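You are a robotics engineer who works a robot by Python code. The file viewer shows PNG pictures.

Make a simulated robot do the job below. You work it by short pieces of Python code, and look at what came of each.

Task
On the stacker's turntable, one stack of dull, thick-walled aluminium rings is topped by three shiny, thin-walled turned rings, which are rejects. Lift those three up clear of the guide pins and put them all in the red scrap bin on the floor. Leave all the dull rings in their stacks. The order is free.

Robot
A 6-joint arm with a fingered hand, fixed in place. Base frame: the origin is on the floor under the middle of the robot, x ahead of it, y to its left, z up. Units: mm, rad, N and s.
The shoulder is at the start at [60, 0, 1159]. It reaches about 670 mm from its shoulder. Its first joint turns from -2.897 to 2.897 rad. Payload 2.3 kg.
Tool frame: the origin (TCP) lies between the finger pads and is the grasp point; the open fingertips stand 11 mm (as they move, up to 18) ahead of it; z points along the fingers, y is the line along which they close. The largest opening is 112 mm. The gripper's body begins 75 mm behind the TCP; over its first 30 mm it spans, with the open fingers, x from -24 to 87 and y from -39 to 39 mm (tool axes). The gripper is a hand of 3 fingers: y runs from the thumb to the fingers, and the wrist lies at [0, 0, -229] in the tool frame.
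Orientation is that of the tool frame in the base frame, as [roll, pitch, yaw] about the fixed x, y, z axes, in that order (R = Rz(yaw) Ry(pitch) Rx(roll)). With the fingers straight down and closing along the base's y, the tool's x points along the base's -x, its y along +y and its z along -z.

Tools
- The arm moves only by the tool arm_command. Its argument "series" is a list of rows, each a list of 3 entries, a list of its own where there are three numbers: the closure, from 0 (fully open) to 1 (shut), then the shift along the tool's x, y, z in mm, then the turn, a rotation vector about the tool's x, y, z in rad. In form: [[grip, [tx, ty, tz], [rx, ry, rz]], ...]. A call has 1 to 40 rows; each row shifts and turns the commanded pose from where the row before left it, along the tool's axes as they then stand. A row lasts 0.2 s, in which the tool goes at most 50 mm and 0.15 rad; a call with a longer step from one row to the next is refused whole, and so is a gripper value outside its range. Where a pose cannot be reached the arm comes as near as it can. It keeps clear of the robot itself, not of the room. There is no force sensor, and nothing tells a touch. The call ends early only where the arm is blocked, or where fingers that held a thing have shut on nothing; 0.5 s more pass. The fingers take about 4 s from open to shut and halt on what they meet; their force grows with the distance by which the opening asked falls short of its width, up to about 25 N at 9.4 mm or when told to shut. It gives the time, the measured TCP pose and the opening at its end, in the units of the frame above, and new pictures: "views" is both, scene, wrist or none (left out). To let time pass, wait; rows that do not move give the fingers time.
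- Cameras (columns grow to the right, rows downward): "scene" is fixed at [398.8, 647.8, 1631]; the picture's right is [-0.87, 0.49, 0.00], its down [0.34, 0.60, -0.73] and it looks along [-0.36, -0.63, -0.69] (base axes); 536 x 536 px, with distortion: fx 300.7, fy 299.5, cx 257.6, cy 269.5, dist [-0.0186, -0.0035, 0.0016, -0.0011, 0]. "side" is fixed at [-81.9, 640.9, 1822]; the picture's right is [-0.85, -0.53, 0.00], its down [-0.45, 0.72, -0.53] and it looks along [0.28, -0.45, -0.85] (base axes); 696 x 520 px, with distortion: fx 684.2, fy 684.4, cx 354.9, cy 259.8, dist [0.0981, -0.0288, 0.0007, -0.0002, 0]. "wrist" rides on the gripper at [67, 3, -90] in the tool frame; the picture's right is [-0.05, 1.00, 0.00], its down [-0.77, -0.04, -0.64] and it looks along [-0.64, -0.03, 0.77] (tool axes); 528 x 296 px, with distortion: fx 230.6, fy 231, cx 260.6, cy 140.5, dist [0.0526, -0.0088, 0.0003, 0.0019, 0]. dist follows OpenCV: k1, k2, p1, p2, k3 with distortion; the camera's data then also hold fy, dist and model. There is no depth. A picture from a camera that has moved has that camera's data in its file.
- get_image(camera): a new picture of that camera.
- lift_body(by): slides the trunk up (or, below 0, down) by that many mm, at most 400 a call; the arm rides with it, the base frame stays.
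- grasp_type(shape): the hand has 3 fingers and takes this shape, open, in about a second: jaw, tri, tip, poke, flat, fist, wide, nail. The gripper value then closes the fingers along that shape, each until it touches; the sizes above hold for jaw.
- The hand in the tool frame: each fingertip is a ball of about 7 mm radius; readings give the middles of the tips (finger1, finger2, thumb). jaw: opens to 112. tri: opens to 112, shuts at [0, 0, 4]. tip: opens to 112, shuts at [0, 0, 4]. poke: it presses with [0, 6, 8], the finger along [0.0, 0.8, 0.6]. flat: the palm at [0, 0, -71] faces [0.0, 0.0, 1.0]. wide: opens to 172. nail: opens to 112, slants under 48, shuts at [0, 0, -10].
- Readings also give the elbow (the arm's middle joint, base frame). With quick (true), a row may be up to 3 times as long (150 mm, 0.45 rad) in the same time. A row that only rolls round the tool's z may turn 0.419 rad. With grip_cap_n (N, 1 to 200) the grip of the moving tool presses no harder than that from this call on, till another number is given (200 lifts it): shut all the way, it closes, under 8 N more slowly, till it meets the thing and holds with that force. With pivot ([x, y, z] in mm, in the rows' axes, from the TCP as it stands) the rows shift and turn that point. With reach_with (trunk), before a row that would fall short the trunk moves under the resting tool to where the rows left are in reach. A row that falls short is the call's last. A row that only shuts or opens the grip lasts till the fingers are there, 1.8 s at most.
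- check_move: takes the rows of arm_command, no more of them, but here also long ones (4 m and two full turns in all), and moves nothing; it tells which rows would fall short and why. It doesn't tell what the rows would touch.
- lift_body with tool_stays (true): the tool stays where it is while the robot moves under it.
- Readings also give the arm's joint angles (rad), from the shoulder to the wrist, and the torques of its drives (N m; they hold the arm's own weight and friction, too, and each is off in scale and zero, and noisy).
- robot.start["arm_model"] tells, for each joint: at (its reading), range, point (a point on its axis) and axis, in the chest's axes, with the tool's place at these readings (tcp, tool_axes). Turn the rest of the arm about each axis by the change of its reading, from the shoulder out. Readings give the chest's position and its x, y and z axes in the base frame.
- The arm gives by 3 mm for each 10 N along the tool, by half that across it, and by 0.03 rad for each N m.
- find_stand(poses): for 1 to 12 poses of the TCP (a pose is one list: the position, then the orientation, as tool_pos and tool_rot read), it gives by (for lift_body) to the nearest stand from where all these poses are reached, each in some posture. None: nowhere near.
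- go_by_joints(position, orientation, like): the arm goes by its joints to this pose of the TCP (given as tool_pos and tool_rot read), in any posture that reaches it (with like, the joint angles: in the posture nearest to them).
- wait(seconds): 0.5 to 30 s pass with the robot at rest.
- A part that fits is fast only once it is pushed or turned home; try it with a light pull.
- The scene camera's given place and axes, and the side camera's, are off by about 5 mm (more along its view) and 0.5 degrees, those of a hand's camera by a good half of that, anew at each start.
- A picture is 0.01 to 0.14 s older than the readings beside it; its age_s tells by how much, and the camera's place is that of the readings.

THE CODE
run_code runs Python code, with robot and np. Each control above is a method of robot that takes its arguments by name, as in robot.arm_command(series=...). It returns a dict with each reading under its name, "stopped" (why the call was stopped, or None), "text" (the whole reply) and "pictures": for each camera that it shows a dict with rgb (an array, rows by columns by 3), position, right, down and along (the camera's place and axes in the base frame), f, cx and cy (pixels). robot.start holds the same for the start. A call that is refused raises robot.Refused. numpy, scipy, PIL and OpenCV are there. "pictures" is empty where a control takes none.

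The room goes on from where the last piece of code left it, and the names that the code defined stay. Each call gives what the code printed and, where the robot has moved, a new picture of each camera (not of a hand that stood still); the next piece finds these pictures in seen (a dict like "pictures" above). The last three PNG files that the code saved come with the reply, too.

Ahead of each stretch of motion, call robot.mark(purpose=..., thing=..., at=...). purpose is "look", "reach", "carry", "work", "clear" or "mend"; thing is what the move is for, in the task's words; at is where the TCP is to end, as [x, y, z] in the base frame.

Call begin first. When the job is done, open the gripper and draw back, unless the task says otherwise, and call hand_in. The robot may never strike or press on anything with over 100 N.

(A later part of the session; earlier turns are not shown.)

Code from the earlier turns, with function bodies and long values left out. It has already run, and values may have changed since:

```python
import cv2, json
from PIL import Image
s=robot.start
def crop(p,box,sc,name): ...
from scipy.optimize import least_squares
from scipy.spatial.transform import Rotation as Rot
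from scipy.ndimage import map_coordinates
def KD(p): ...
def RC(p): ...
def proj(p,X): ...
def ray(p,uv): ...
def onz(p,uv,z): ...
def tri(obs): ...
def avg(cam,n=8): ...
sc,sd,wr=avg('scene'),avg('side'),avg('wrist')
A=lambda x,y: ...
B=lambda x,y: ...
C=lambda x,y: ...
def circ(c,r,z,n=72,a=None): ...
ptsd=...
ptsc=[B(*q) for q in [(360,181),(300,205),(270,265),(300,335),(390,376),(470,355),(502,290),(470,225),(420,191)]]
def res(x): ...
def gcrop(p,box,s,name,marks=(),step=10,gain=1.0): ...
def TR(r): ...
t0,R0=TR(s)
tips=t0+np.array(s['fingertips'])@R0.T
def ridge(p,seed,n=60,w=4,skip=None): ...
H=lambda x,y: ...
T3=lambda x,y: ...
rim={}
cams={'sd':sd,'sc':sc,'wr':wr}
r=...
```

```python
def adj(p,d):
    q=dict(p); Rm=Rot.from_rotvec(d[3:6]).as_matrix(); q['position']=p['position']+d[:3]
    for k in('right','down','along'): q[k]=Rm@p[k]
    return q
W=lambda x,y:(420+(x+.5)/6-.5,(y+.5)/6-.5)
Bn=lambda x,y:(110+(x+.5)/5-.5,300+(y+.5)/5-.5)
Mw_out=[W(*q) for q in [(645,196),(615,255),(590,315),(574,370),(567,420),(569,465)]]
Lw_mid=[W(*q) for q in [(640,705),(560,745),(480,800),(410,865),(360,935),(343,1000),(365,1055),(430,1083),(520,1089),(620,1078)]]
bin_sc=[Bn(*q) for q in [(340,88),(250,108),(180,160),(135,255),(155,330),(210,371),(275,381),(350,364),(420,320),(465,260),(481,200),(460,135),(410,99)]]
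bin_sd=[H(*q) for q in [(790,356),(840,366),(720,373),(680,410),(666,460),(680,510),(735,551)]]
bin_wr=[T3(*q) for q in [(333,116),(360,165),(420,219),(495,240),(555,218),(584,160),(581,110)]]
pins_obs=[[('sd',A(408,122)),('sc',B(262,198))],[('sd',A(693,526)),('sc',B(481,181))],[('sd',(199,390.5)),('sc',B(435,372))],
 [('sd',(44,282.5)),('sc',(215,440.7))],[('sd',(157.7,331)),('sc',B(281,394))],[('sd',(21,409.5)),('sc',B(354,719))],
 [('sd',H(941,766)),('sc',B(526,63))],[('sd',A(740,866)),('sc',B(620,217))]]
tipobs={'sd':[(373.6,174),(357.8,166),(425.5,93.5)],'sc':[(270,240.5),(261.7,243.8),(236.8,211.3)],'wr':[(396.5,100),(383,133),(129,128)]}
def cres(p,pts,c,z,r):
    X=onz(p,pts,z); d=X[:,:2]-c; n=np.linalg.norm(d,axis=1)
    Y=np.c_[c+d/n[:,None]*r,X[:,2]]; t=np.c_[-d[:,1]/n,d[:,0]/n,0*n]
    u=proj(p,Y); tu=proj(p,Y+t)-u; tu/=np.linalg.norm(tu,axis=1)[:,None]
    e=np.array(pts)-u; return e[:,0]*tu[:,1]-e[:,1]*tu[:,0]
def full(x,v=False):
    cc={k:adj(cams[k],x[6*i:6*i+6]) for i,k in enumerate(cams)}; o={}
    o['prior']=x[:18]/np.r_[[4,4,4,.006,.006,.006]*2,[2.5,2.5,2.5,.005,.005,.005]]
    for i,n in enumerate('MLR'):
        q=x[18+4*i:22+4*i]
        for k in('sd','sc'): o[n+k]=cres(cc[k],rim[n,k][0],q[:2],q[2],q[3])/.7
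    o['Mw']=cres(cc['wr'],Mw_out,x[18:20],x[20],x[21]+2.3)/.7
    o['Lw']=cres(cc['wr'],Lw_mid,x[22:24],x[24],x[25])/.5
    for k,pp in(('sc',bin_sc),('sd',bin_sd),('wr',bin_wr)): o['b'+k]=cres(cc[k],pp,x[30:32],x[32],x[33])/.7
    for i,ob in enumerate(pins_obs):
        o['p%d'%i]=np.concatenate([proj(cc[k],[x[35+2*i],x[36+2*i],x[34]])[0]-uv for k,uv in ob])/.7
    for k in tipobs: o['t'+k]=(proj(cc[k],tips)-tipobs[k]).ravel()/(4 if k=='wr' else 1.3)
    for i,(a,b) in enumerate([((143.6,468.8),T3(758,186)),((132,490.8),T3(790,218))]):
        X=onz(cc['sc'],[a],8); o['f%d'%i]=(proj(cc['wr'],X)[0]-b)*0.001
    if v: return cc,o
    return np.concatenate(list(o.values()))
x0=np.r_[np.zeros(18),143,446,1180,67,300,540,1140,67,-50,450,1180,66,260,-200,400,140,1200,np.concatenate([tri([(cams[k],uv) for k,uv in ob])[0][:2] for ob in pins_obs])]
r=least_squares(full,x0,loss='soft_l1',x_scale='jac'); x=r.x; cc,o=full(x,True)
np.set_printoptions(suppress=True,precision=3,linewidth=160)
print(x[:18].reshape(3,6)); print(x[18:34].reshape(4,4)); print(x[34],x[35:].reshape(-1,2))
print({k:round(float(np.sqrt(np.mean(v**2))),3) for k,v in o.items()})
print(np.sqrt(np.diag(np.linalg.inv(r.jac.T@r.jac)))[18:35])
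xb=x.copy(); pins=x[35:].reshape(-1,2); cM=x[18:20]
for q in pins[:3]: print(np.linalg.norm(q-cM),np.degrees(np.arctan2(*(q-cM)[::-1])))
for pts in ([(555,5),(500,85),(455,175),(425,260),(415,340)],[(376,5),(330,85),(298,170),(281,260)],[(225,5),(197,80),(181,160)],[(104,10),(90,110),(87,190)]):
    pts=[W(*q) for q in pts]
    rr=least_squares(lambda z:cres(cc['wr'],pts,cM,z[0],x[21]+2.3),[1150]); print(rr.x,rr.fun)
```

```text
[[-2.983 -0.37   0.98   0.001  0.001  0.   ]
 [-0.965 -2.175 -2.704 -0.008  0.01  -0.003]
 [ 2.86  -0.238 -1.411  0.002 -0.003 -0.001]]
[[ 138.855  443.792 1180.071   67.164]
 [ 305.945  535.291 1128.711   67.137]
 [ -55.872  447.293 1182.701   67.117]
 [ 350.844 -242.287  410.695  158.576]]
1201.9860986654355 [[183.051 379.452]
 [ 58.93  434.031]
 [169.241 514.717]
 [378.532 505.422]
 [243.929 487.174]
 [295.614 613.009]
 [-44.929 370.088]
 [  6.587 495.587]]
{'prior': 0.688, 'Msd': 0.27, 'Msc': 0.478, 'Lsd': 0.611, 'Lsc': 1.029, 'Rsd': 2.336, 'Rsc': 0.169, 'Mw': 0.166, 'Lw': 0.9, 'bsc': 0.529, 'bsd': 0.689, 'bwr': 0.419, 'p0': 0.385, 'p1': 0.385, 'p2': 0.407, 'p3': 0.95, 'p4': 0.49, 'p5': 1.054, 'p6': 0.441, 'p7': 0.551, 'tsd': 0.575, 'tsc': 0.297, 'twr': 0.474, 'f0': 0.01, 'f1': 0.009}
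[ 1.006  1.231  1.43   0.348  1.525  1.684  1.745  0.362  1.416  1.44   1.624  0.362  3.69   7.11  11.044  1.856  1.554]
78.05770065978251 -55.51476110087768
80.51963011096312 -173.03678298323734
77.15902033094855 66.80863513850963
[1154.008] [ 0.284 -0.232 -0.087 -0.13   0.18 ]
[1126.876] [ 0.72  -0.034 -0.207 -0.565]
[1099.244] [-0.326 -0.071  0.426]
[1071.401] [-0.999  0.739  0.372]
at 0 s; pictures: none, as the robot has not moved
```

```python
SD,SC,WR=cc['sd'],cc['sc'],cc['wr']
print('post',onz(WR,[T3(758,216),T3(829,316)],5))
print('chest corners',tri([(SD,H(750,505)),(SC,H(480,635)),(WR,T3(765,80))]),tri([(SD,H(925,272)),(SC,H(412,515)),(WR,T3(215,100))]))
print('chest front',onz(WR,[T3(240,110),T3(740,92),T3(150,10),T3(772,10)],1005))
print('table',tri([(SD,H(495,555)),(WR,T3(898,295))]),tri([(SD,H(252,565)),(WR,T3(1010,440))]),tri([(SD,H(625,580)),(WR,T3(858,150))]))
am=s['arm_model']; AT=np.array(am['at']); PT=np.array(am['point']); AX=np.array(am['axis']); RG=np.array(am['range']); JI=[0,1,3,4,5,6]
CA=np.array(s['chest axes']).T
def fk(q,cz=1159.3,allp=False):
    Rm=np.eye(3);t=np.zeros(3);ps=[]
    for i in JI:
        ps.append(Rm@PT[i]+t)
        Ri=Rot.from_rotvec(AX[i]/np.linalg.norm(AX[i])*(q[i]-AT[i])).as_matrix()
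        t=t+Rm@(PT[i]-Ri@PT[i]);Rm=Rm@Ri
    c=np.array([-0.5,2.1,cz])
    out=(c+CA@(Rm@am['tcp']+t),CA@Rm@np.array(am['tool_axes']).T)
    return out+(c+np.array(ps)@CA.T,) if allp else out
def ik(p,R,cz,q0):
    def f(v):
        q=np.zeros(7);q[JI]=v;a,b=fk(q,cz);return np.r_[a-p,300*Rot.from_matrix(b@R.T).as_rotvec()]
    r=least_squares(f,np.clip(np.array(q0)[JI],RG[JI,0]+1e-3,RG[JI,1]-1e-3),bounds=(RG[JI,0],RG[JI,1]));q=np.zeros(7);q[JI]=r.x;return q,np.linalg.norm(r.fun)
def ori(yd,tilt):
    a=np.radians(yd);t=np.radians(tilt);h=np.array([np.cos(a),np.sin(a),0]);Z=np.array([0,0,1.])
    y=h*np.cos(t)+Z*np.sin(t);z=h*np.sin(t)-Z*np.cos(t);return np.c_[np.cross(y,z),y,z]
def pose6(p,R): return [float(v) for v in np.r_[p,Rot.from_matrix(R).as_euler('xyz')]]
q0=np.array(s['joint angles'])
for cz in(1159,1235):
  for tilt in(0,5,10,15):
    for z in (1171,1230,1270):
        q,e=ik(np.array([127.4,378,z]),ori(80,tilt),cz,q0);print(cz,tilt,z,q,round(e,1))
bd=np.degrees(np.arctan2(-242,291));print(bd)
for z in(450,350,300,250,200,150,100):
  for tilt in (0,8):
    p=np.array([351,-242,z])-67*ori(bd,0)[:,1]
    print(z,tilt,robot.find_stand(poses=[pose6(p,ori(bd,tilt))])['text'],ik(p,ori(bd,tilt),645,q0+[1.8,1.5,0,0,0,0,0]))
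```

```text
post [[663.403 113.685   5.   ]
 [904.612 257.516   5.   ]]
chest corners (array([180.603, 171.818, 973.096]), [array([-2.5,  4. ]), array([ 0.3, -1.6]), array([-2.1,  1.5])]) (array([173.212, -93.638, 987.236]), [array([-0. ,  0.4]), array([-0.7, -0.8]), array([ 1.6, -1.3])])
chest front [[ 175.168  -74.443 1005.   ]
 [ 175.596  164.035 1005.   ]
 [ 134.336  -89.77  1005.   ]
 [ 143.193  181.131 1005.   ]]
table (array([353.173, 264.934, 890.428]), [array([-0.2, -0.2]), array([ 0. , -0.2])]) (array([504.935, 373.129, 892.496]), [array([0.1, 0.1]), array([0. , 0.1])]) (array([247.123, 231.488, 894.567]), [array([2.3, 1.6]), array([0.1, 2.4])])
1159 0 1171 [-1.396  0.877  0.     0.271 -1.077  2.616 -1.077] 7.4
1159 0 1230 [-1.396  0.76   0.     0.27  -1.248  2.81  -1.248] 36.4
1159 0 1270 [-1.396  0.671  0.     0.306 -1.297  2.862 -1.297] 58.9
1159 5 1171 [-1.396  0.67   0.     0.662 -0.738  2.136 -0.738] 0.0
1159 5 1230 [-1.396  0.742  0.     0.271 -1.121  2.668 -1.122] 22.5
1159 5 1270 [-1.396  0.669  0.     0.271 -1.209  2.768 -1.209] 45.1
1159 10 1171 [-1.396  0.505  0.     0.963 -0.568  1.811 -0.568] 0.0
1159 10 1230 [-1.396  0.726  0.     0.271 -1.029  2.557 -1.029] 8.2
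1159 10 1270 [-1.396  0.652  0.     0.271 -1.093  2.635 -1.093] 31.1
1159 15 1171 [-1.396  0.384  0.     1.177 -0.464  1.572 -0.464] 0.0
1159 15 1230 [-1.396  0.529  0.     0.643 -0.724  2.112 -0.724] 0.0
1159 15 1270 [-1.396  0.636  0.     0.271 -1.006  2.527 -1.006] 16.7
1235 0 1171 [-1.396  0.702  0.     0.967 -0.551  1.776 -0.551] 0.0
1235 0 1230 [-1.396  0.913  0.     0.271 -1.034  2.563 -1.034] 0.0
1235 0 1270 [-1.396  0.83   0.     0.271 -1.139  2.689 -1.139] 18.1
1235 5 1171 [-1.396  0.581  0.     1.182 -0.45   1.536 -0.45 ] 0.0
1235 5 1230 [-1.396  0.62   0.     0.836 -0.636  1.951 -0.636] 0.0
1235 5 1270 [-1.396  0.813  0.     0.271 -1.044  2.575 -1.044] 3.9
1235 10 1171 [-1.396  0.481  0.     1.361 -0.373  1.327 -0.373] 0.0
1235 10 1230 [-1.396  0.484  0.     1.079 -0.511  1.683 -0.51 ] 0.0
1235 10 1270 [-1.396  0.562  0.     0.753 -0.678  2.029 -0.678] 0.0
1235 15 1171 [-1.396  0.394  0.     1.52  -0.308  1.132 -0.308] 0.0
1235 15 1230 [-1.396  0.375  0.     1.272 -0.422  1.463 -0.422] 0.0
1235 15 1270 [-1.396  0.413  0.     1.022 -0.534  1.738 -0.534] 0.0
-39.74742248620122
450 0 by: -400.0 (array([ 0.696,  0.583,  0.   ,  1.851, -0.216,  0.824, -0.217]), np.float64(2.7607337762613133e-11))
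450 8 by: -300.0 (array([ 0.696,  0.49 ,  0.   ,  2.045, -0.138,  0.542, -0.14 ]), np.float64(1.9872336428089455e-13))
350 0 by: -500.0 (array([ 0.696,  0.916,  0.   ,  1.818, -0.12 ,  0.473, -0.121]), np.float64(1.7289623330910917e-13))
350 8 by: -400.0 (array([ 0.696,  0.86 ,  0.   ,  2.006, -0.039,  0.157, -0.042]), np.float64(4.613097651690097e-13))
300 0 by: -500.0 (array([ 0.696,  1.107,  0.   ,  1.725, -0.091,  0.359, -0.092]), np.float64(1.730943555595244e-13))
300 8 by: -500.0 (array([ 0.696,  1.064,  0.   ,  1.91 , -0.005,  0.031, -0.013]), np.float64(4.119269332782478e-13))
250 0 by: -500.0 (array([ 0.696,  1.308,  0.   ,  1.578, -0.075,  0.295, -0.075]), np.float64(3.705827034854776e-13))
250 8 by: -500.0 (array([ 0.696,  1.273,  0.   ,  1.765,  0.008, -0.041,  0.011]), np.float64(2.502954074285418e-13))
200 0 by: -500.0 (array([ 0.696,  1.523,  0.   ,  1.37 , -0.073,  0.288, -0.073]), np.float64(4.593840900722492e-13))
200 8 by: -500.0 (array([ 0.696,  1.488,  0.   ,  1.564,  0.013, -0.058,  0.014]), np.float64(4.031648475526959e-13))
150 0 by: -500.0 (array([ 0.696,  1.767,  0.   ,  1.066, -0.09 ,  0.356, -0.091]), np.float64(3.2669918170571143e-13))
150 8 by: -500.0 (array([ 0.696,  1.717,  0.   ,  1.294, -0.008, -0.01 ,  0.011]), np.float64(1.3539894104909216e-13))
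100 0 by: None (array([ 0.696,  2.059,  0.   ,  0.636, -0.129,  0.507, -0.13 ]), np.float64(6.226861923429802))
100 8 by: None (array([ 0.696,  1.999,  0.   ,  0.882, -0.034,  0.141, -0.038]), np.float64(4.405680735552793e-11))
at 0 s; pictures: scene, wrist, side
```

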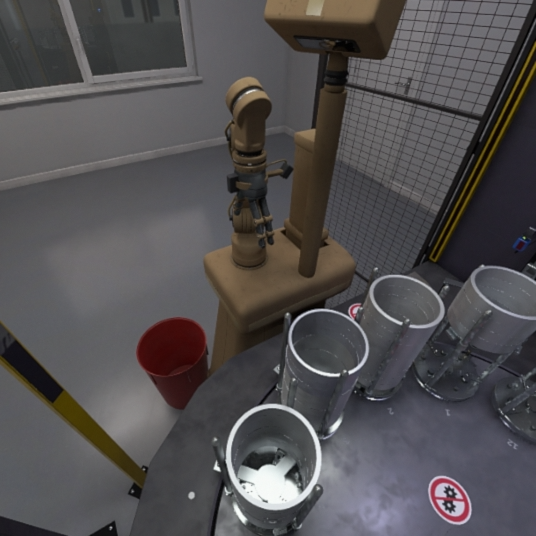

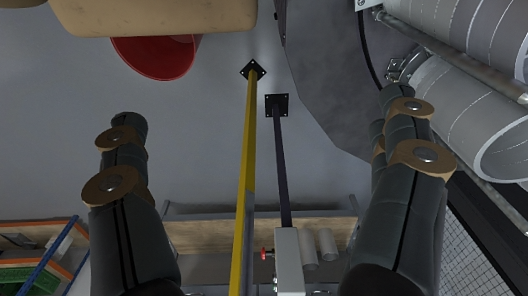

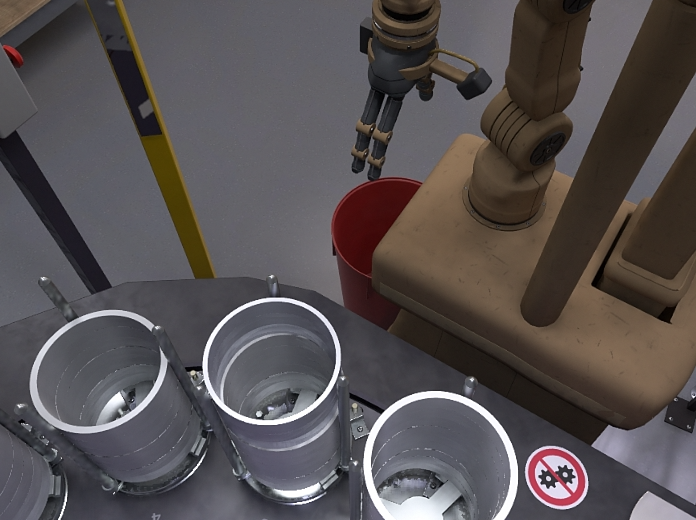

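```python
from scipy.interpolate import PchipInterpolator
def rows_from(p,R,poses,grips):
    rows=[]
    for (p1,R1),g in zip(poses,grips):
        rows.append([float(g),[float(v) for v in R.T@(p1-p)],[float(v) for v in Rot.from_matrix(R.T@R1).as_rotvec()]]);p,R=p1,R1
    return rows
def bez(C,n=400):
    from scipy.special import comb
    C=np.array(C,float);m=len(C)-1;t=np.linspace(0,1,n)[:,None]
    return sum(comb(m,i)*t**i*(1-t)**(m-i)*C[i] for i in range(m+1))
def timed(D,vmax=40,acc=9,wmax=6.5):
    # D: dense rows of x,y,z,heading,tilt ; gives one sample per row of motion
    D=np.array(D);vm=np.broadcast_to(vmax,len(D)).astype(float)
    d=np.diff(D,axis=0);ds=np.maximum(np.linalg.norm(d[:,:3],axis=1),np.linalg.norm(d[:,3:5],axis=1)*vm.max()/wmax)+1e-9
    v=vm.copy();v[0]=v[-1]=0
    for i in range(len(ds)): v[i+1]=min(v[i+1],np.sqrt(v[i]**2+2*acc*ds[i]))
    for i in range(len(ds))[::-1]: v[i]=min(v[i],np.sqrt(v[i+1]**2+2*acc*ds[i]))
    t=np.r_[0,np.cumsum(2*ds/(v[1:]+v[:-1]))];n=int(np.ceil(t[-1]));tt=np.linspace(0,t[-1],n+1)[1:]
    return np.array([np.interp(tt,t,D[:,k]) for k in range(D.shape[1])]).T
def mkrows(S,g,c=None):
    c=cur if c is None else c
    return rows_from(c[:3],ori(*c[3:5]),[(q[:3],ori(*q[3:5])) for q in S],np.broadcast_to(g,len(S)))
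def go(S,g,views='none'):
    global cur,last
    last=robot.arm_command(series=mkrows(S,g),views=views);cur=np.array(S[-1],float);print('aim',cur);print(last['stopped'],last['text']);return last
robot.mark(purpose='reach',thing='top shiny thin-walled reject ring',at=[127,378,1171])
last=robot.lift_body(by=70);print(last['text'])
cur=np.r_[last['tool_pos'],90,0]
pre=np.array([126.3,372.5,1212,80,8])
S=timed(bez([cur,[138,280,1320,85,5],[124.8,364,1275,80,8],pre]))
ck=robot.check_move(series=mkrows(S,.68));print(len(S),ck)
q=np.array(last['joint angles']);es=[]
for p in S:
    q,e=ik(p[:3],ori(*p[3:]),last['chest position'][2],q);es.append((round(e,1),round(q[3],2)))
print(es)
if max(e for e,_ in es)<.5: go(S,.68)
```

```text
clock: 1.4
tool_pos: [148.1, 183.9, 1343.2]
tool_rot: [3.141, 0.002, -3.141]
grip_width: 112.1
shape: jaw
fingertips: [[9.8, 62.0, 4.6], [-10.4, 61.3, 4.6], [0.4, -63.4, 3.4]]
joint angles: [-1.112, -0.033, 0.0, 1.19, -1.082, 2.621, -1.541]
joint torques: [0.05, -2.28, -0.12, -1.75, 0.0, 0.08, -0.02]
elbow: [67.9, 19.8, 1460.2]
trunk travel left (down, up): [-584.0, 6.0]
chest position: [-1.8, 2.5, 1227.7]
chest axes: [[1.0, 0.0, 0.001], [0.0, 1.0, -0.0016], [-0.001, 0.0016, 1.0]]
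11 {'stopped': None, 'text': 'every row is in reach\nfingertips at the last pose, as now bent (base frame): [[130.0, 435.0, 1216.0], [149.0, 432.0, 1216.0], [118.0, 312.0, 1199.0]]', 'every row is in reach': '', 'fingertips at the last pose, as now bent (base frame)': [[130.0, 435.0, 1216.0], [149.0, 432.0, 1216.0], [118.0, 312.0, 1199.0]], 'pictures': {}}
[(np.float64(0.0), np.float64(1.17)), (np.float64(0.0), np.float64(1.15)), (np.float64(0.0), np.float64(1.12)), (np.float64(0.0), np.float64(1.08)), (np.float64(0.0), np.float64(1.03)), (np.float64(0.0), np.float64(0.99)), (np.float64(0.0), np.float64(0.97)), (np.float64(0.0), np.float64(1.0)), (np.float64(0.0), np.float64(1.05)), (np.float64(0.0), np.float64(1.1)), (np.float64(0.0), np.float64(1.11))]
aim [ 126.3  372.5 1212.    80.     8. ]
None clock: 4.7
tool_pos: [130.4, 370.9, 1210.8]
tool_rot: [3.002, 0.0, 2.967]
grip_width: 36.0
shape: jaw
fingertips: [[10.6, 24.2, 5.0], [-10.3, 23.9, 4.3], [-0.1, -25.4, 2.8]]
joint angles: [-1.381, 0.473, 0.0, 1.15, -0.492, 1.648, -0.513]
joint torques: [0.37, -5.68, -0.07, -2.37, -0.02, -0.09, 0.01]
elbow: [85.6, 129.9, 1424.4]
joints allow a turn about the tool's z of: [3.491, -2.443]
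trunk travel left (down, up): [-584.0, 6.0]
chest position: [-1.7, 3.1, 1230.1]
chest axes: [[1.0, 0.0, 0.001], [0.0, 1.0, -0.0022], [-0.001, 0.0022, 1.0]]
at 5 s; pictures: scene, wrist, side
```

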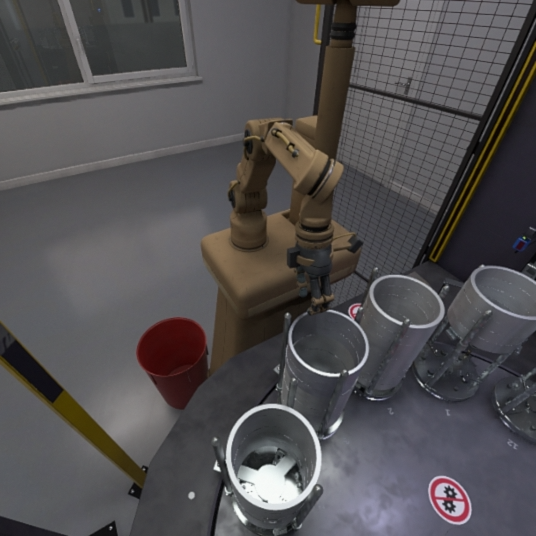

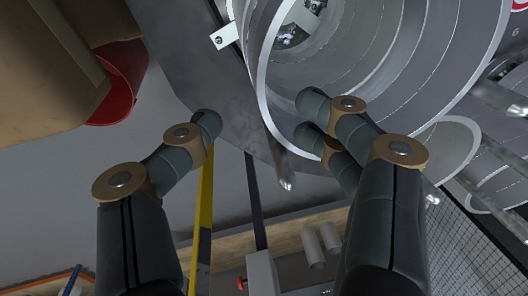

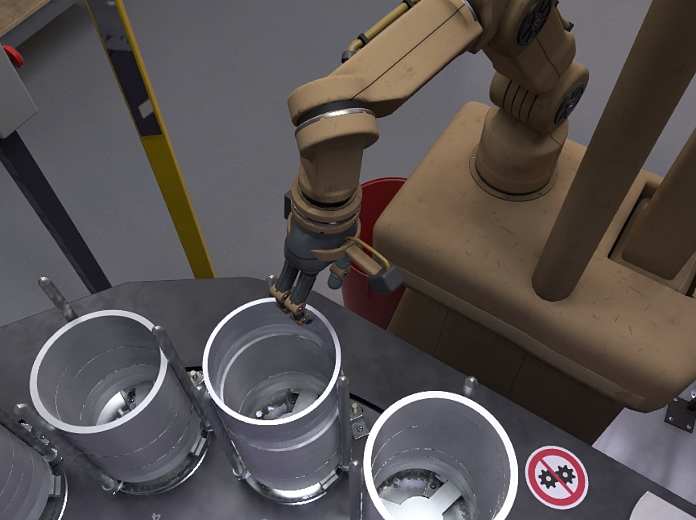

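```python
w1=avg('wrist',4);t1,R1=TR(last)
print(R1.T@(w1['position']-t1),RC(w1)@R1); print(R0.T@(wr['position']-t0),RC(wr)@R0)
tp=t1+np.array(last['fingertips'])@R1.T
gcrop(w1,(150,0,528,230),4,'a.png',[(proj(w1,tp),(0,255,0)),(proj(w1,circ(cM,67.16,1180)),(255,0,0)),(proj(w1,np.c_[pins[:3],[1202]*3]),(0,255,255))],step=20)
s1=avg('side',4)
gcrop(s1,(230,220,410,360),6,'b.png',[(proj(SD,tp),(0,255,0))],gain=1.5)
s2=avg('scene',4)
gcrop(s2,(270,230,380,350),8,'c.png',[(proj(SC,tp),(0,255,0))],gain=1.7)
```

```text
[ 69.561   4.201 -91.809] [[-0.045  0.999 -0.002]
 [-0.771 -0.036 -0.636]
 [-0.635 -0.027  0.772]]
[ 68.698   3.495 -91.198] [[-0.047  0.999 -0.   ]
 [-0.77  -0.037 -0.637]
 [-0.636 -0.03   0.771]]
at 5 s; pictures: a.png, b.png, c.png
```

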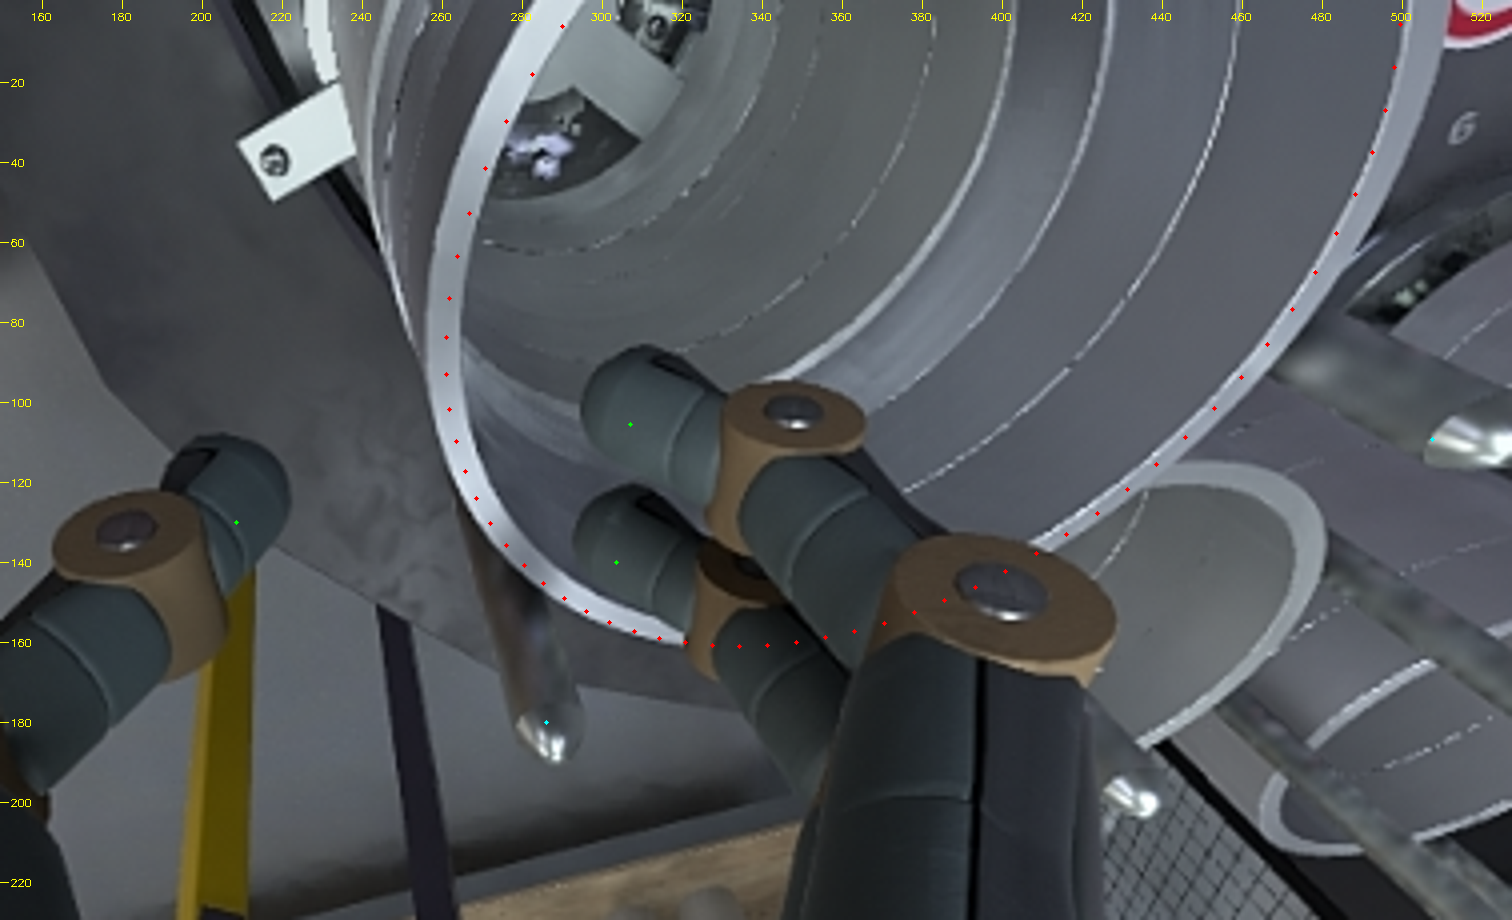

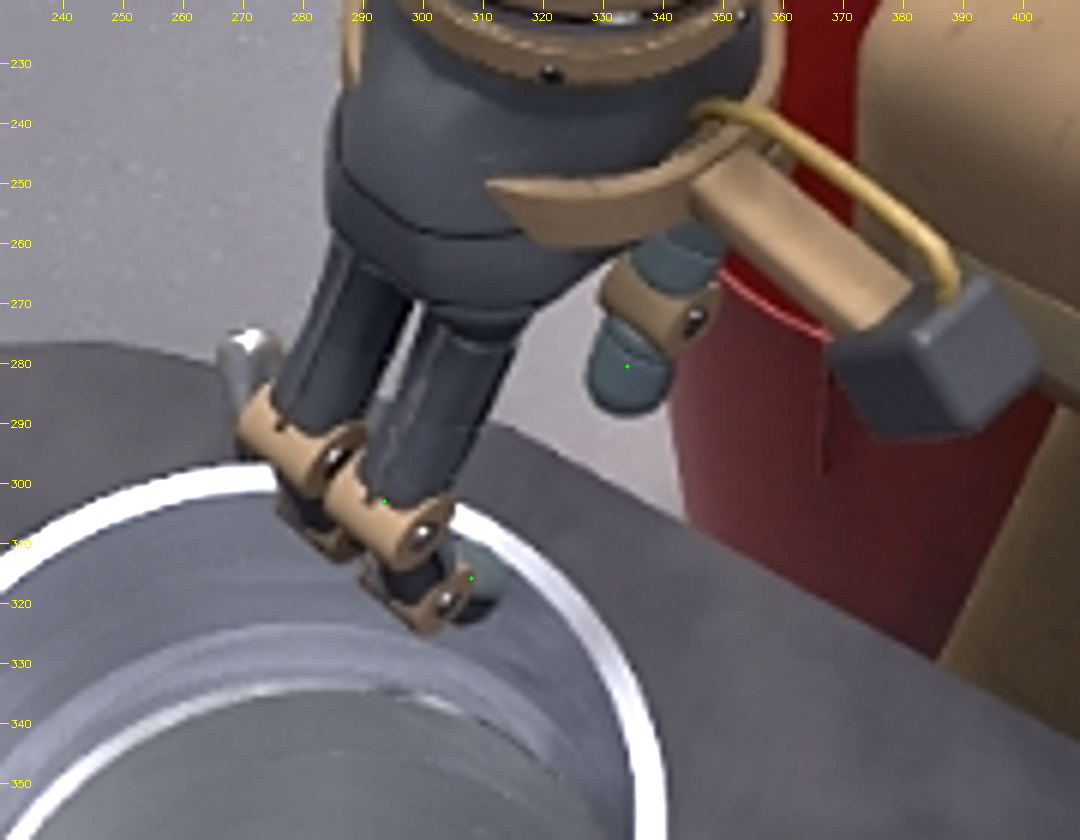

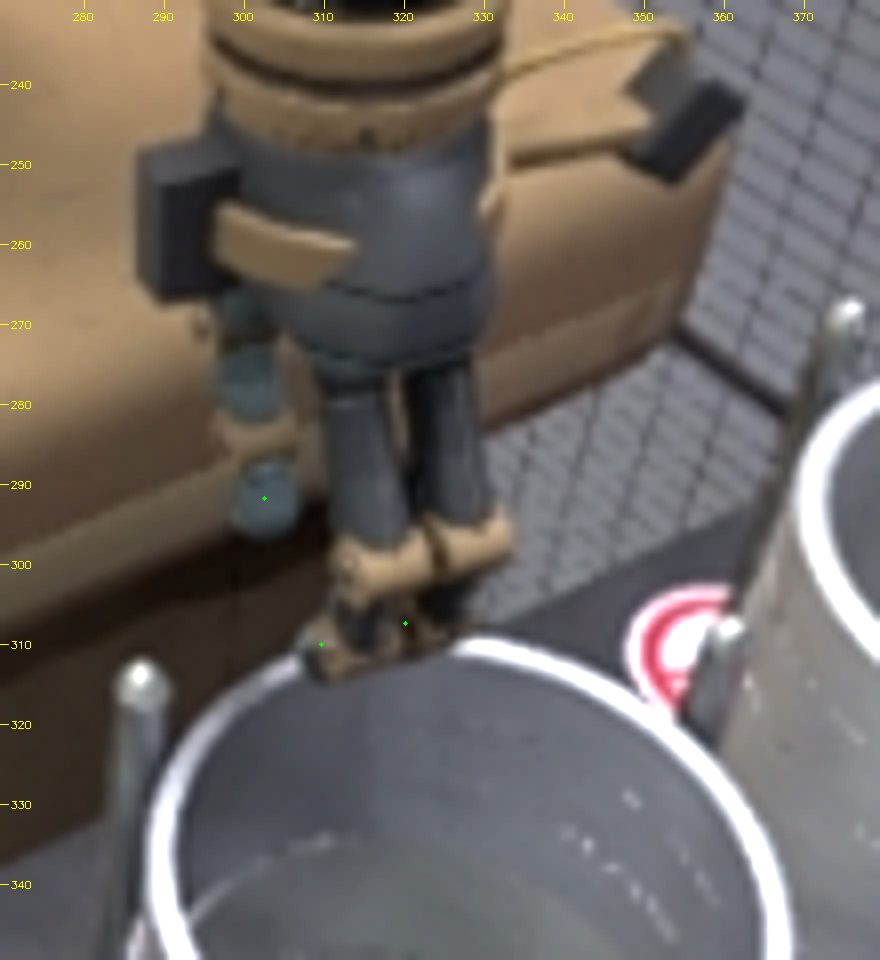

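```python
g1=np.array([124.6,379.0,1169.5,80,8])
S=timed(bez([cur,g1]),vmax=15,acc=7)
S=np.r_[S,[g1]*2]
go(S,[.74]*(len(S)-2)+[1,1])
```

```text
aim [ 124.6  379.  1169.5   80.     8. ]
None clock: 7.9
tool_pos: [127.2, 379.6, 1170.8]
tool_rot: [3.002, 0.002, 2.967]
grip_width: 2.6
shape: jaw
fingertips: [[10.1, 5.7, 3.9], [-10.3, 5.3, 3.9], [0.3, -7.8, 2.0]]
joint angles: [-1.391, 0.508, 0.0, 1.286, -0.407, 1.426, -0.415]
joint torques: [-0.19, -6.68, -0.16, -2.64, 0.05, -0.16, 0.01]
elbow: [85.2, 133.0, 1415.0]
joints allow a turn about the tool's z of: [3.316, -2.443]
trunk travel left (down, up): [-584.0, 6.0]
chest position: [-1.7, 3.2, 1230.1]
chest axes: [[1.0, 0.0, 0.001], [0.0, 1.0, -0.0022], [-0.001, 0.0022, 1.0]]
at 8 s; pictures: scene, wrist, side
```

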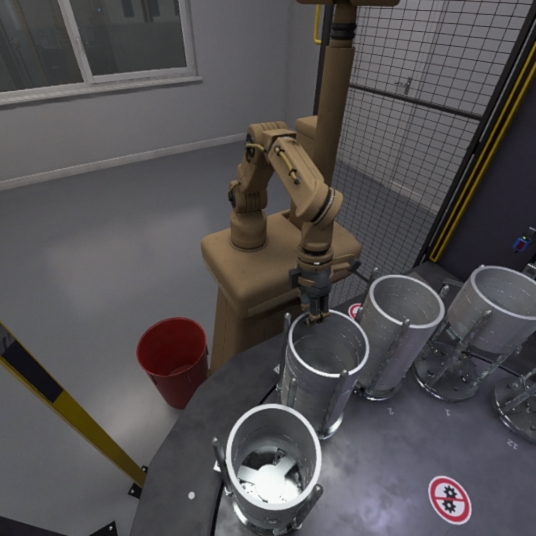

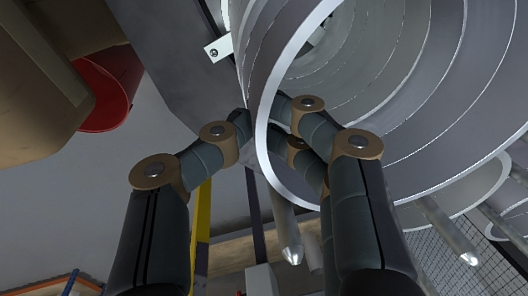

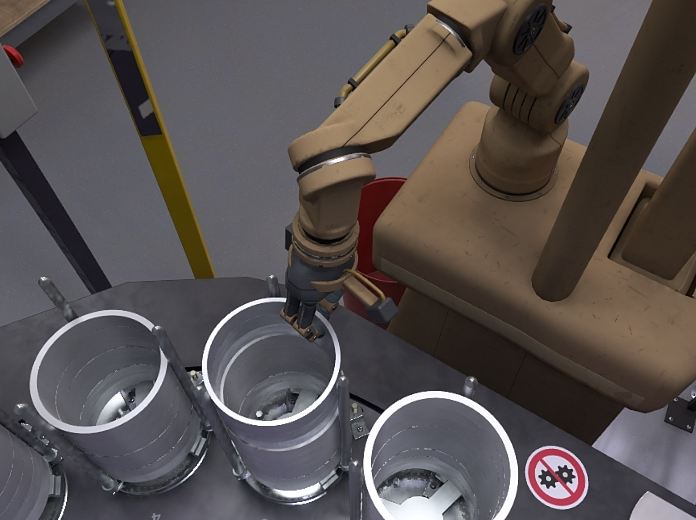

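```python
hb=ori(bd,0)[:,1]; BIN=np.array([351,-242,0.]); rel=BIN-55*hb
robot.mark(purpose='carry',thing='top shiny reject ring, clear of the guide pins and into the red scrap bin',at=[float(rel[0]),float(rel[1]),200])
up=cur.copy();up[2]=1250
go(timed(bez([cur,up]),vmax=12,acc=4),1)
crop(avg('scene',4),(250,180,400,400),5,'a.png');crop(avg('side',4),(150,200,400,460),4,'b.png')
```

```text
aim [ 124.6  379.  1250.    80.     8. ]
None clock: 10.2
tool_pos: [127.2, 379.2, 1251.8]
tool_rot: [3.002, 0.002, 2.969]
grip_width: 2.1
shape: jaw
fingertips: [[10.1, 8.6, 4.3], [-10.2, 6.4, 4.4], [0.3, -7.8, 2.2]]
joint angles: [-1.395, 0.576, 0.0, 0.787, -0.665, 2.007, -0.67]
joint torques: [-0.22, -6.43, -0.07, -2.55, 0.04, -0.19, 0.04]
elbow: [84.2, 147.1, 1402.2]
joints allow a turn about the tool's z of: [3.665, -2.269]
trunk travel left (down, up): [-584.0, 6.0]
chest position: [-1.6, 3.4, 1230.1]
chest axes: [[1.0, 0.0, 0.001], [0.0, 1.0, -0.0024], [-0.001, 0.0024, 1.0]]
at 10 s; pictures: scene, wrist, side, a.png, b.png
```

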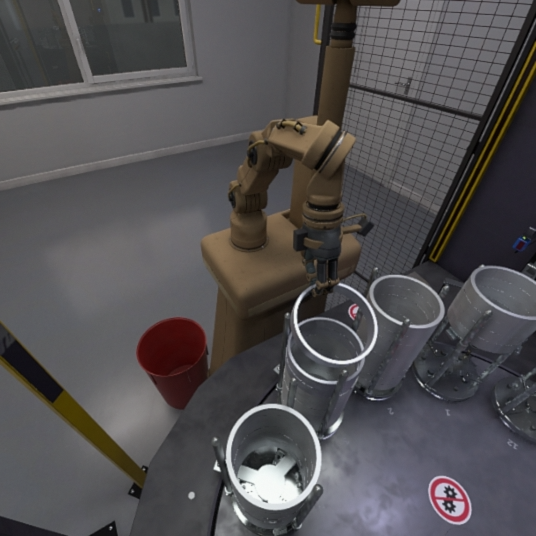

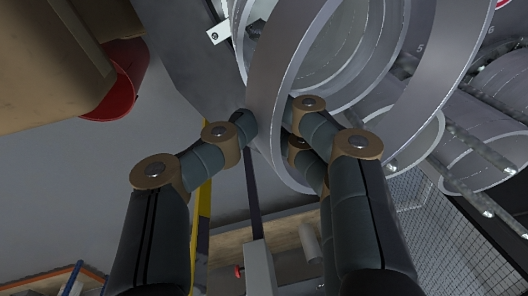

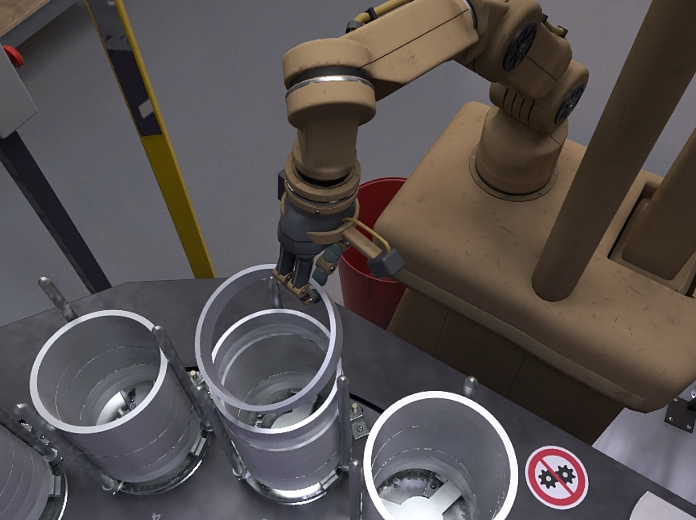

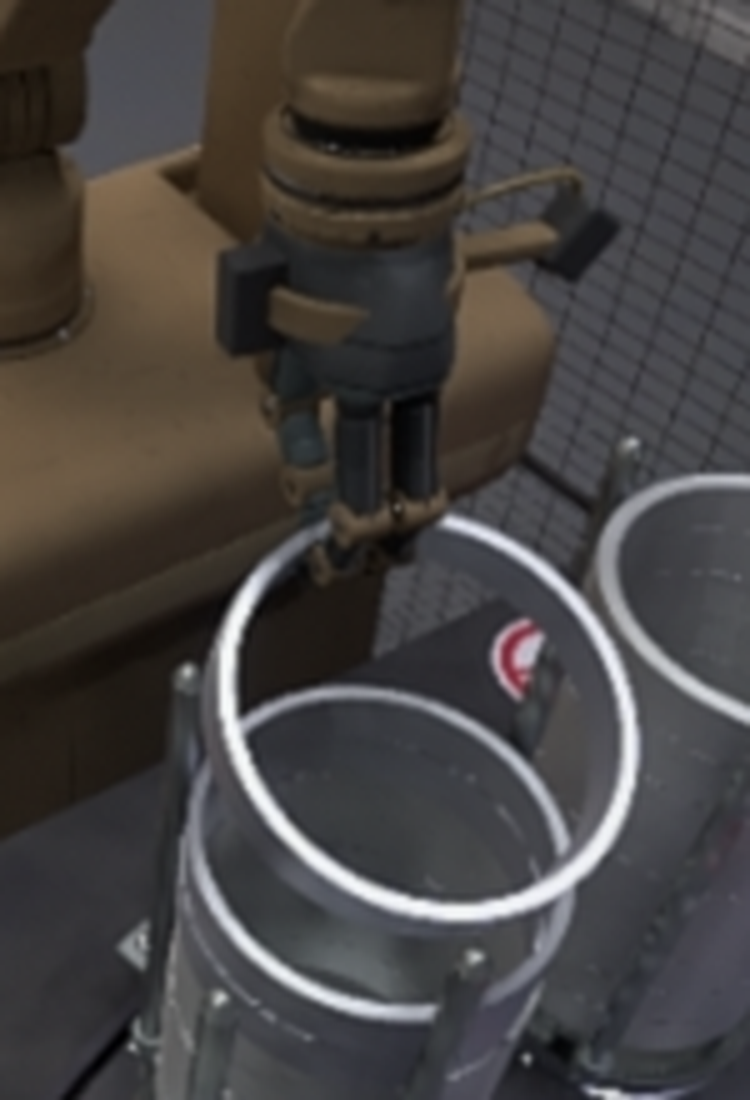

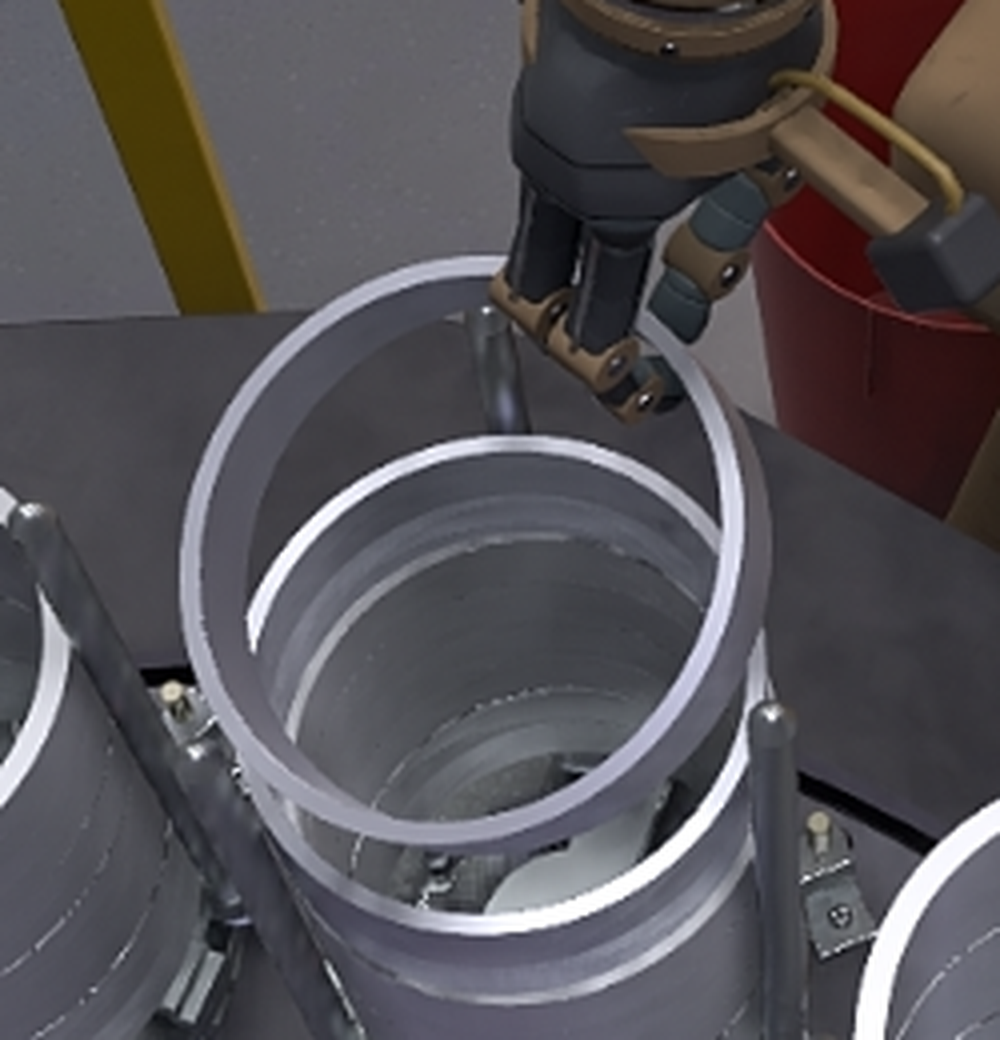

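```python
def fit3(obs,x0,r=67.16):
    def f(x):
        n=np.array([x[3],x[4],1]);n/=np.linalg.norm(n);o=[]
        for p,uv in obs:
            d=ray(p,uv);X=p['position']+d*(((x[:3]-p['position'])@n)/(d@n))[:,None];o.append(np.linalg.norm(X-x[:3],axis=1)-r)
        return np.concatenate(o)
    rr=least_squares(f,x0,loss='soft_l1',f_scale=.5);x=rr.x;n=np.array([x[3],x[4],1]);n/=np.linalg.norm(n)
    tl=np.arccos(n[2]);print('centre',x[:3],'tilt',np.degrees(tl),'toward',np.degrees(np.arctan2(n[1],n[0])),'lowest',x[2]-69.5*np.sin(tl)-27*n[2],'res',np.median(abs(rr.fun)));return x[:3],n
a5=lambda x,y:(250+(x+.5)/5-.5,180+(y+.5)/5-.5); b4=lambda x,y:(150+(x+.5)/4-.5,200+(y+.5)/4-.5)
o1=[a5(*q) for q in [(305,536),(250,595),(226,680),(255,785),(340,868),(470,911),(580,873),(631,760),(600,650),(530,565),(460,522)]]
o2=[b4(*q) for q in [(480,265),(380,285),(270,370),(205,500),(195,620),(250,745),(340,812),(440,833),(570,790),(690,660),(733,520),(715,415)]]
fit3([(SC,o1),(SD,o2)],[139,444,1240,0,.3])
o1=[a5(*q) for q in [(340,692),(260,715),(195,830),(250,940),(400,1012),(555,835),(470,730)]]
o2=[b4(*q) for q in [(520,443),(380,475),(280,570),(370,895),(490,924),(620,885),(720,785),(650,475)]]
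fit3([(SC,o1),(SD,o2)],[139,444,1150,0,0])
for tl in (8,12,16,20,25):
  for z in (1270,1290,1310):
    q,e=ik(np.array([127,379,z]),ori(80,tl),1230,last['joint angles']);print(tl,z,q,round(e,1))
```

```text
centre [ 137.893  446.995 1239.264] tilt 19.7248776398189 toward 79.09854207156323 lowest 1190.3913839961122 res 0.34041276708651935
centre [ 138.813  442.293 1152.531] tilt 1.2871263505831623 toward -176.858423122926 lowest 1123.976652655318 res 0.4945497352607333
8 1270 [-1.398  0.702  0.     0.462 -0.859  2.326 -0.857] 0.0
8 1290 [-1.398  0.755  0.     0.271 -1.039  2.569 -1.038] 8.6
8 1310 [-1.398  0.716  0.     0.271 -1.076  2.614 -1.074] 19.5
12 1270 [-1.398  0.517  0.     0.813 -0.639  1.956 -0.637] 0.0
12 1290 [-1.398  0.619  0.     0.525 -0.803  2.241 -0.801] 0.0
12 1310 [-1.398  0.704  0.     0.271 -1.008  2.53  -1.006] 8.0
16 1270 [-1.398  0.402  0.     1.02  -0.532  1.732 -0.53 ] 0.0
16 1290 [-1.398  0.451  0.     0.841 -0.616  1.911 -0.614] 0.0
16 1310 [-1.398  0.554  0.     0.555 -0.768  2.185 -0.766] 0.0
20 1270 [-1.398  0.309  0.     1.186 -0.455  1.545 -0.452] 0.0
20 1290 [-1.398  0.34   0.     1.042 -0.515  1.693 -0.513] 0.0
20 1310 [-1.398  0.393  0.     0.857 -0.597  1.871 -0.594] 0.0
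25 1270 [-1.398  0.208  0.     1.364 -0.377  1.337 -0.374] 0.0
25 1290 [-1.398  0.228  0.     1.242 -0.424  1.465 -0.421] 0.0
25 1310 [-1.398  0.26   0.     1.098 -0.48   1.608 -0.477] 0.0
at 10 s; pictures: none, as the robot has not moved
```

```python
SH=np.array([59.5,1.0])
def pol(c): d=c[:2]-SH; return np.array([np.degrees(np.arctan2(d[1],d[0])),np.hypot(*d),c[2],c[3],c[4]])
def cart(D): D=np.atleast_2d(D);a=np.radians(D[:,0]);return np.c_[SH[0]+D[:,1]*np.cos(a),SH[1]+D[:,1]*np.sin(a),D[:,2:]]
def ringpts(q,sag):
    Rr=ori(q[3],q[4]-sag);a=np.linspace(0,2*np.pi,72);o=q[:3]+ori(*q[3:5])[:,2]*4+[2.5,0,0]
    return o+np.c_[69.5*np.cos(a),67+69.5*np.sin(a),0*a+14]@Rr.T
def clear(q,sag):
    P=ringpts(q,sag);return min(np.hypot(np.linalg.norm(P[:,:2]-p,axis=1),np.maximum(P[:,2]-1204,0)).min()-7 for p in pins)
def sim(S,cz=None,g=1):
    q=np.array(last['joint angles'])
    for p in S:
        q,e=ik(p[:3],ori(*p[3:5]),cz or last['chest position'][2],q);print(np.round(p),q[JI],round(e,1),round(clear(p,28)),round(clear(p,40)))
    print(len(S),robot.check_move(series=mkrows(S,g))['text'])
over=np.r_[rel[:2],760,bd,0];po=pol(over)
def carry_path(c):
    p=pol(c)
    return cart(bez([p,[p[0],p[1],1320,80,22],[p[0],p[1]-15,1320,80,22],[p[0],280,1320,80,20],[35,315,1300,35,14],[-10,po[1],1200,-10,8],[po[0],po[1],1050,bd,0],po]))
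D=carry_path(cur);S=timed(D,vmax=np.interp(np.arange(400),[0,80,220,399],[20,25,42,42]),acc=6);sim(S)
```

```text
[ 125.  379. 1252.   80.    8.] [-1.405  0.578  0.784 -0.663  1.999 -0.653] 0.0 9 1
[ 125.  379. 1259.   80.   10.] [-1.405  0.551  0.801 -0.652  1.979 -0.642] 0.0 10 5
[ 124.  378. 1270.   80.   12.] [-1.405  0.505  0.832 -0.635  1.944 -0.624] 0.0 13 16
[ 125.  375. 1286.   80.   15.] [-1.403  0.429  0.891 -0.608  1.89  -0.596] 0.0 31 22
[ 131.  361. 1303.   79.   18.] [-1.382  0.313  1.008 -0.572  1.815 -0.56 ] 0.0 56 40
[ 148.  343. 1308.   75.   19.] [-1.324  0.223  1.116 -0.551  1.767 -0.538] 0.0 70 56
[ 171.  325. 1307.   71.   19.] [-1.247  0.169  1.195 -0.538  1.739 -0.525] 0.0 71 58
[ 195.  307. 1303.   66.   19.] [-1.161  0.134  1.256 -0.528  1.716 -0.515] 0.0 69 51
[ 219.  289. 1298.   61.   18.] [-1.071  0.112  1.308 -0.518  1.693 -0.505] 0.0 58 42
[ 244.  269. 1291.   55.   17.] [-0.975  0.098  1.356 -0.506  1.666 -0.494] 0.0 66 55
[ 268.  247. 1282.   50.   16.] [-0.876  0.09   1.402 -0.493  1.636 -0.482] 0.0 90 83
[ 290.  223. 1272.   44.   15.] [-0.772  0.087  1.448 -0.478  1.6   -0.467] 0.0 122 117
[ 312.  196. 1261.   38.   14.] [-0.664  0.09   1.495 -0.461  1.558 -0.451] 0.0 158 155
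[ 331.  166. 1248.   31.   13.] [-0.553  0.098  1.542 -0.442  1.51  -0.433] 0.0 196 194
[ 347.  135. 1233.   25.   12.] [-0.441  0.112  1.589 -0.421  1.456 -0.413] 0.0 236 233
[ 361.  103. 1217.   19.   11.] [-0.33   0.131  1.636 -0.398  1.395 -0.391] 0.0 274 272
[ 370.   69. 1199.   12.   10.] [-0.219  0.158  1.682 -0.374  1.328 -0.368] 0.0 312 310
[ 377.   34. 1179.    6.    9.] [-0.107  0.192  1.728 -0.348  1.252 -0.343] 0.0 349 346
[ 379.   -1. 1157.   -0.    8.] [ 0.003  0.237  1.771 -0.32   1.168 -0.316] 0.0 384 381
[ 378.  -35. 1133.   -6.    7.] [ 0.109  0.292  1.809 -0.291  1.078 -0.288] 0.0 417 414
[ 374.  -66. 1106.  -12.    6.] [ 0.209  0.359  1.841 -0.261  0.981 -0.259] 0.0 447 443
[ 367.  -96. 1078.  -17.    5.] [ 0.303  0.44   1.863 -0.231  0.879 -0.23 ] 0.0 473 470
[ 358. -122. 1047.  -22.    4.] [ 0.389  0.535  1.873 -0.202  0.775 -0.201] 0.0 497 494
[ 348. -145. 1013.  -27.    3.] [ 0.466  0.646  1.866 -0.173  0.672 -0.173] 0.0 517 514
[ 338. -164.  978.  -31.    2.] [ 0.534  0.771  1.839 -0.147  0.573 -0.147] 0.0 534 531
[ 329. -179.  941.  -34.    1.] [ 0.589  0.909  1.787 -0.124  0.486 -0.124] 0.0 547 544
[ 321. -191.  902.  -36.    1.] [ 0.633  1.06   1.707 -0.106  0.416 -0.106] 0.0 557 554
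[ 315. -199.  865.  -38.    0.] [ 0.663  1.206  1.606 -0.094  0.372 -0.095] 0.0 564 561
[ 312. -203.  833.  -39.    0.] [ 0.68   1.337  1.496 -0.089  0.352 -0.09 ] 0.0 568 565
[ 310. -205.  807.  -39.    0.] [ 0.689  1.449  1.387 -0.089  0.351 -0.089] 0.0 570 567
[ 309. -206.  786.  -40.    0.] [ 0.694  1.541  1.288 -0.092  0.36  -0.092] 0.0 571 568
[ 309. -207.  772.  -40.    0.] [ 0.695  1.61   1.208 -0.095  0.374 -0.096] 0.0 571 568
[ 309. -207.  764.  -40.    0.] [ 0.695  1.649  1.16  -0.098  0.385 -0.098] 0.0 571 568
[ 309. -207.  760.  -40.    0.] [ 0.696  1.668  1.136 -0.099  0.391 -0.1  ] 0.0 571 568
34 every row is in reach
fingertips at the last pose, as now bent (base frame): [[323.0, -204.0, 754.0], [309.0, -218.0, 754.0], [305.0, -202.0, 757.0]]
at 10 s; pictures: scene, wrist, side
```

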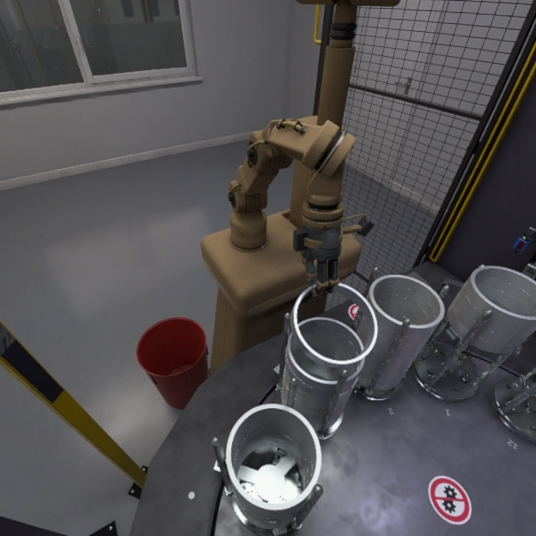

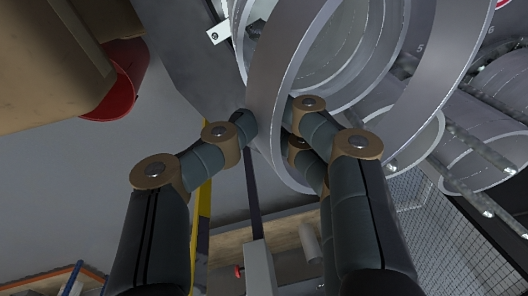

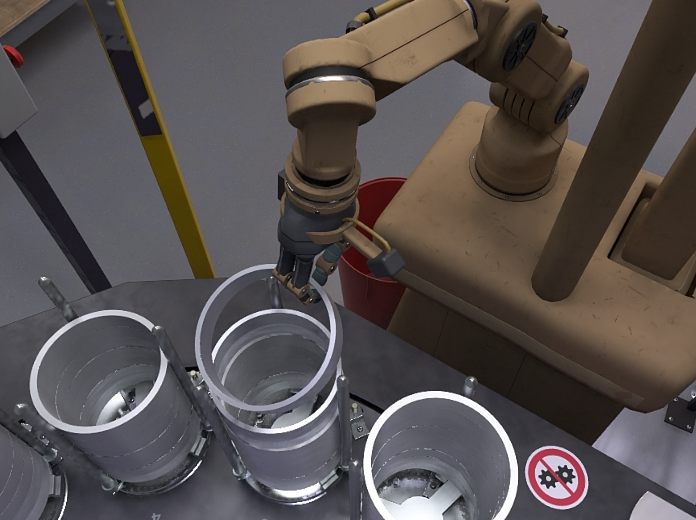

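```python
go(S,1)
crop(avg('scene',4),(90,180,300,420),4,'a.png')
```

```text
aim [ 308.712 -206.833  760.     -39.747    0.   ]
None clock: 17.5
tool_pos: [311.5, -208.6, 759.6]
tool_rot: [-3.139, -0.005, 0.876]
grip_width: 1.6
shape: jaw
fingertips: [[10.3, 7.9, 4.0], [-10.2, 6.4, 4.4], [-0.7, -8.6, 2.3]]
joint angles: [0.695, 1.682, 0.0, 1.093, -0.096, 0.426, -0.119]
joint torques: [-0.1, -7.23, -0.04, -1.25, 0.08, -0.1, 0.05]
elbow: [232.6, -143.5, 1173.5]
joints allow a turn about the tool's z of: [3.142, -2.793]
trunk travel left (down, up): [-584.0, 6.0]
chest position: [-0.4, 1.4, 1229.1]
chest axes: [[1.0, 0.0, 0.0003], [0.0, 1.0, -0.0003], [-0.0003, 0.0003, 1.0]]
at 17 s; pictures: scene, wrist, side, a.png
```

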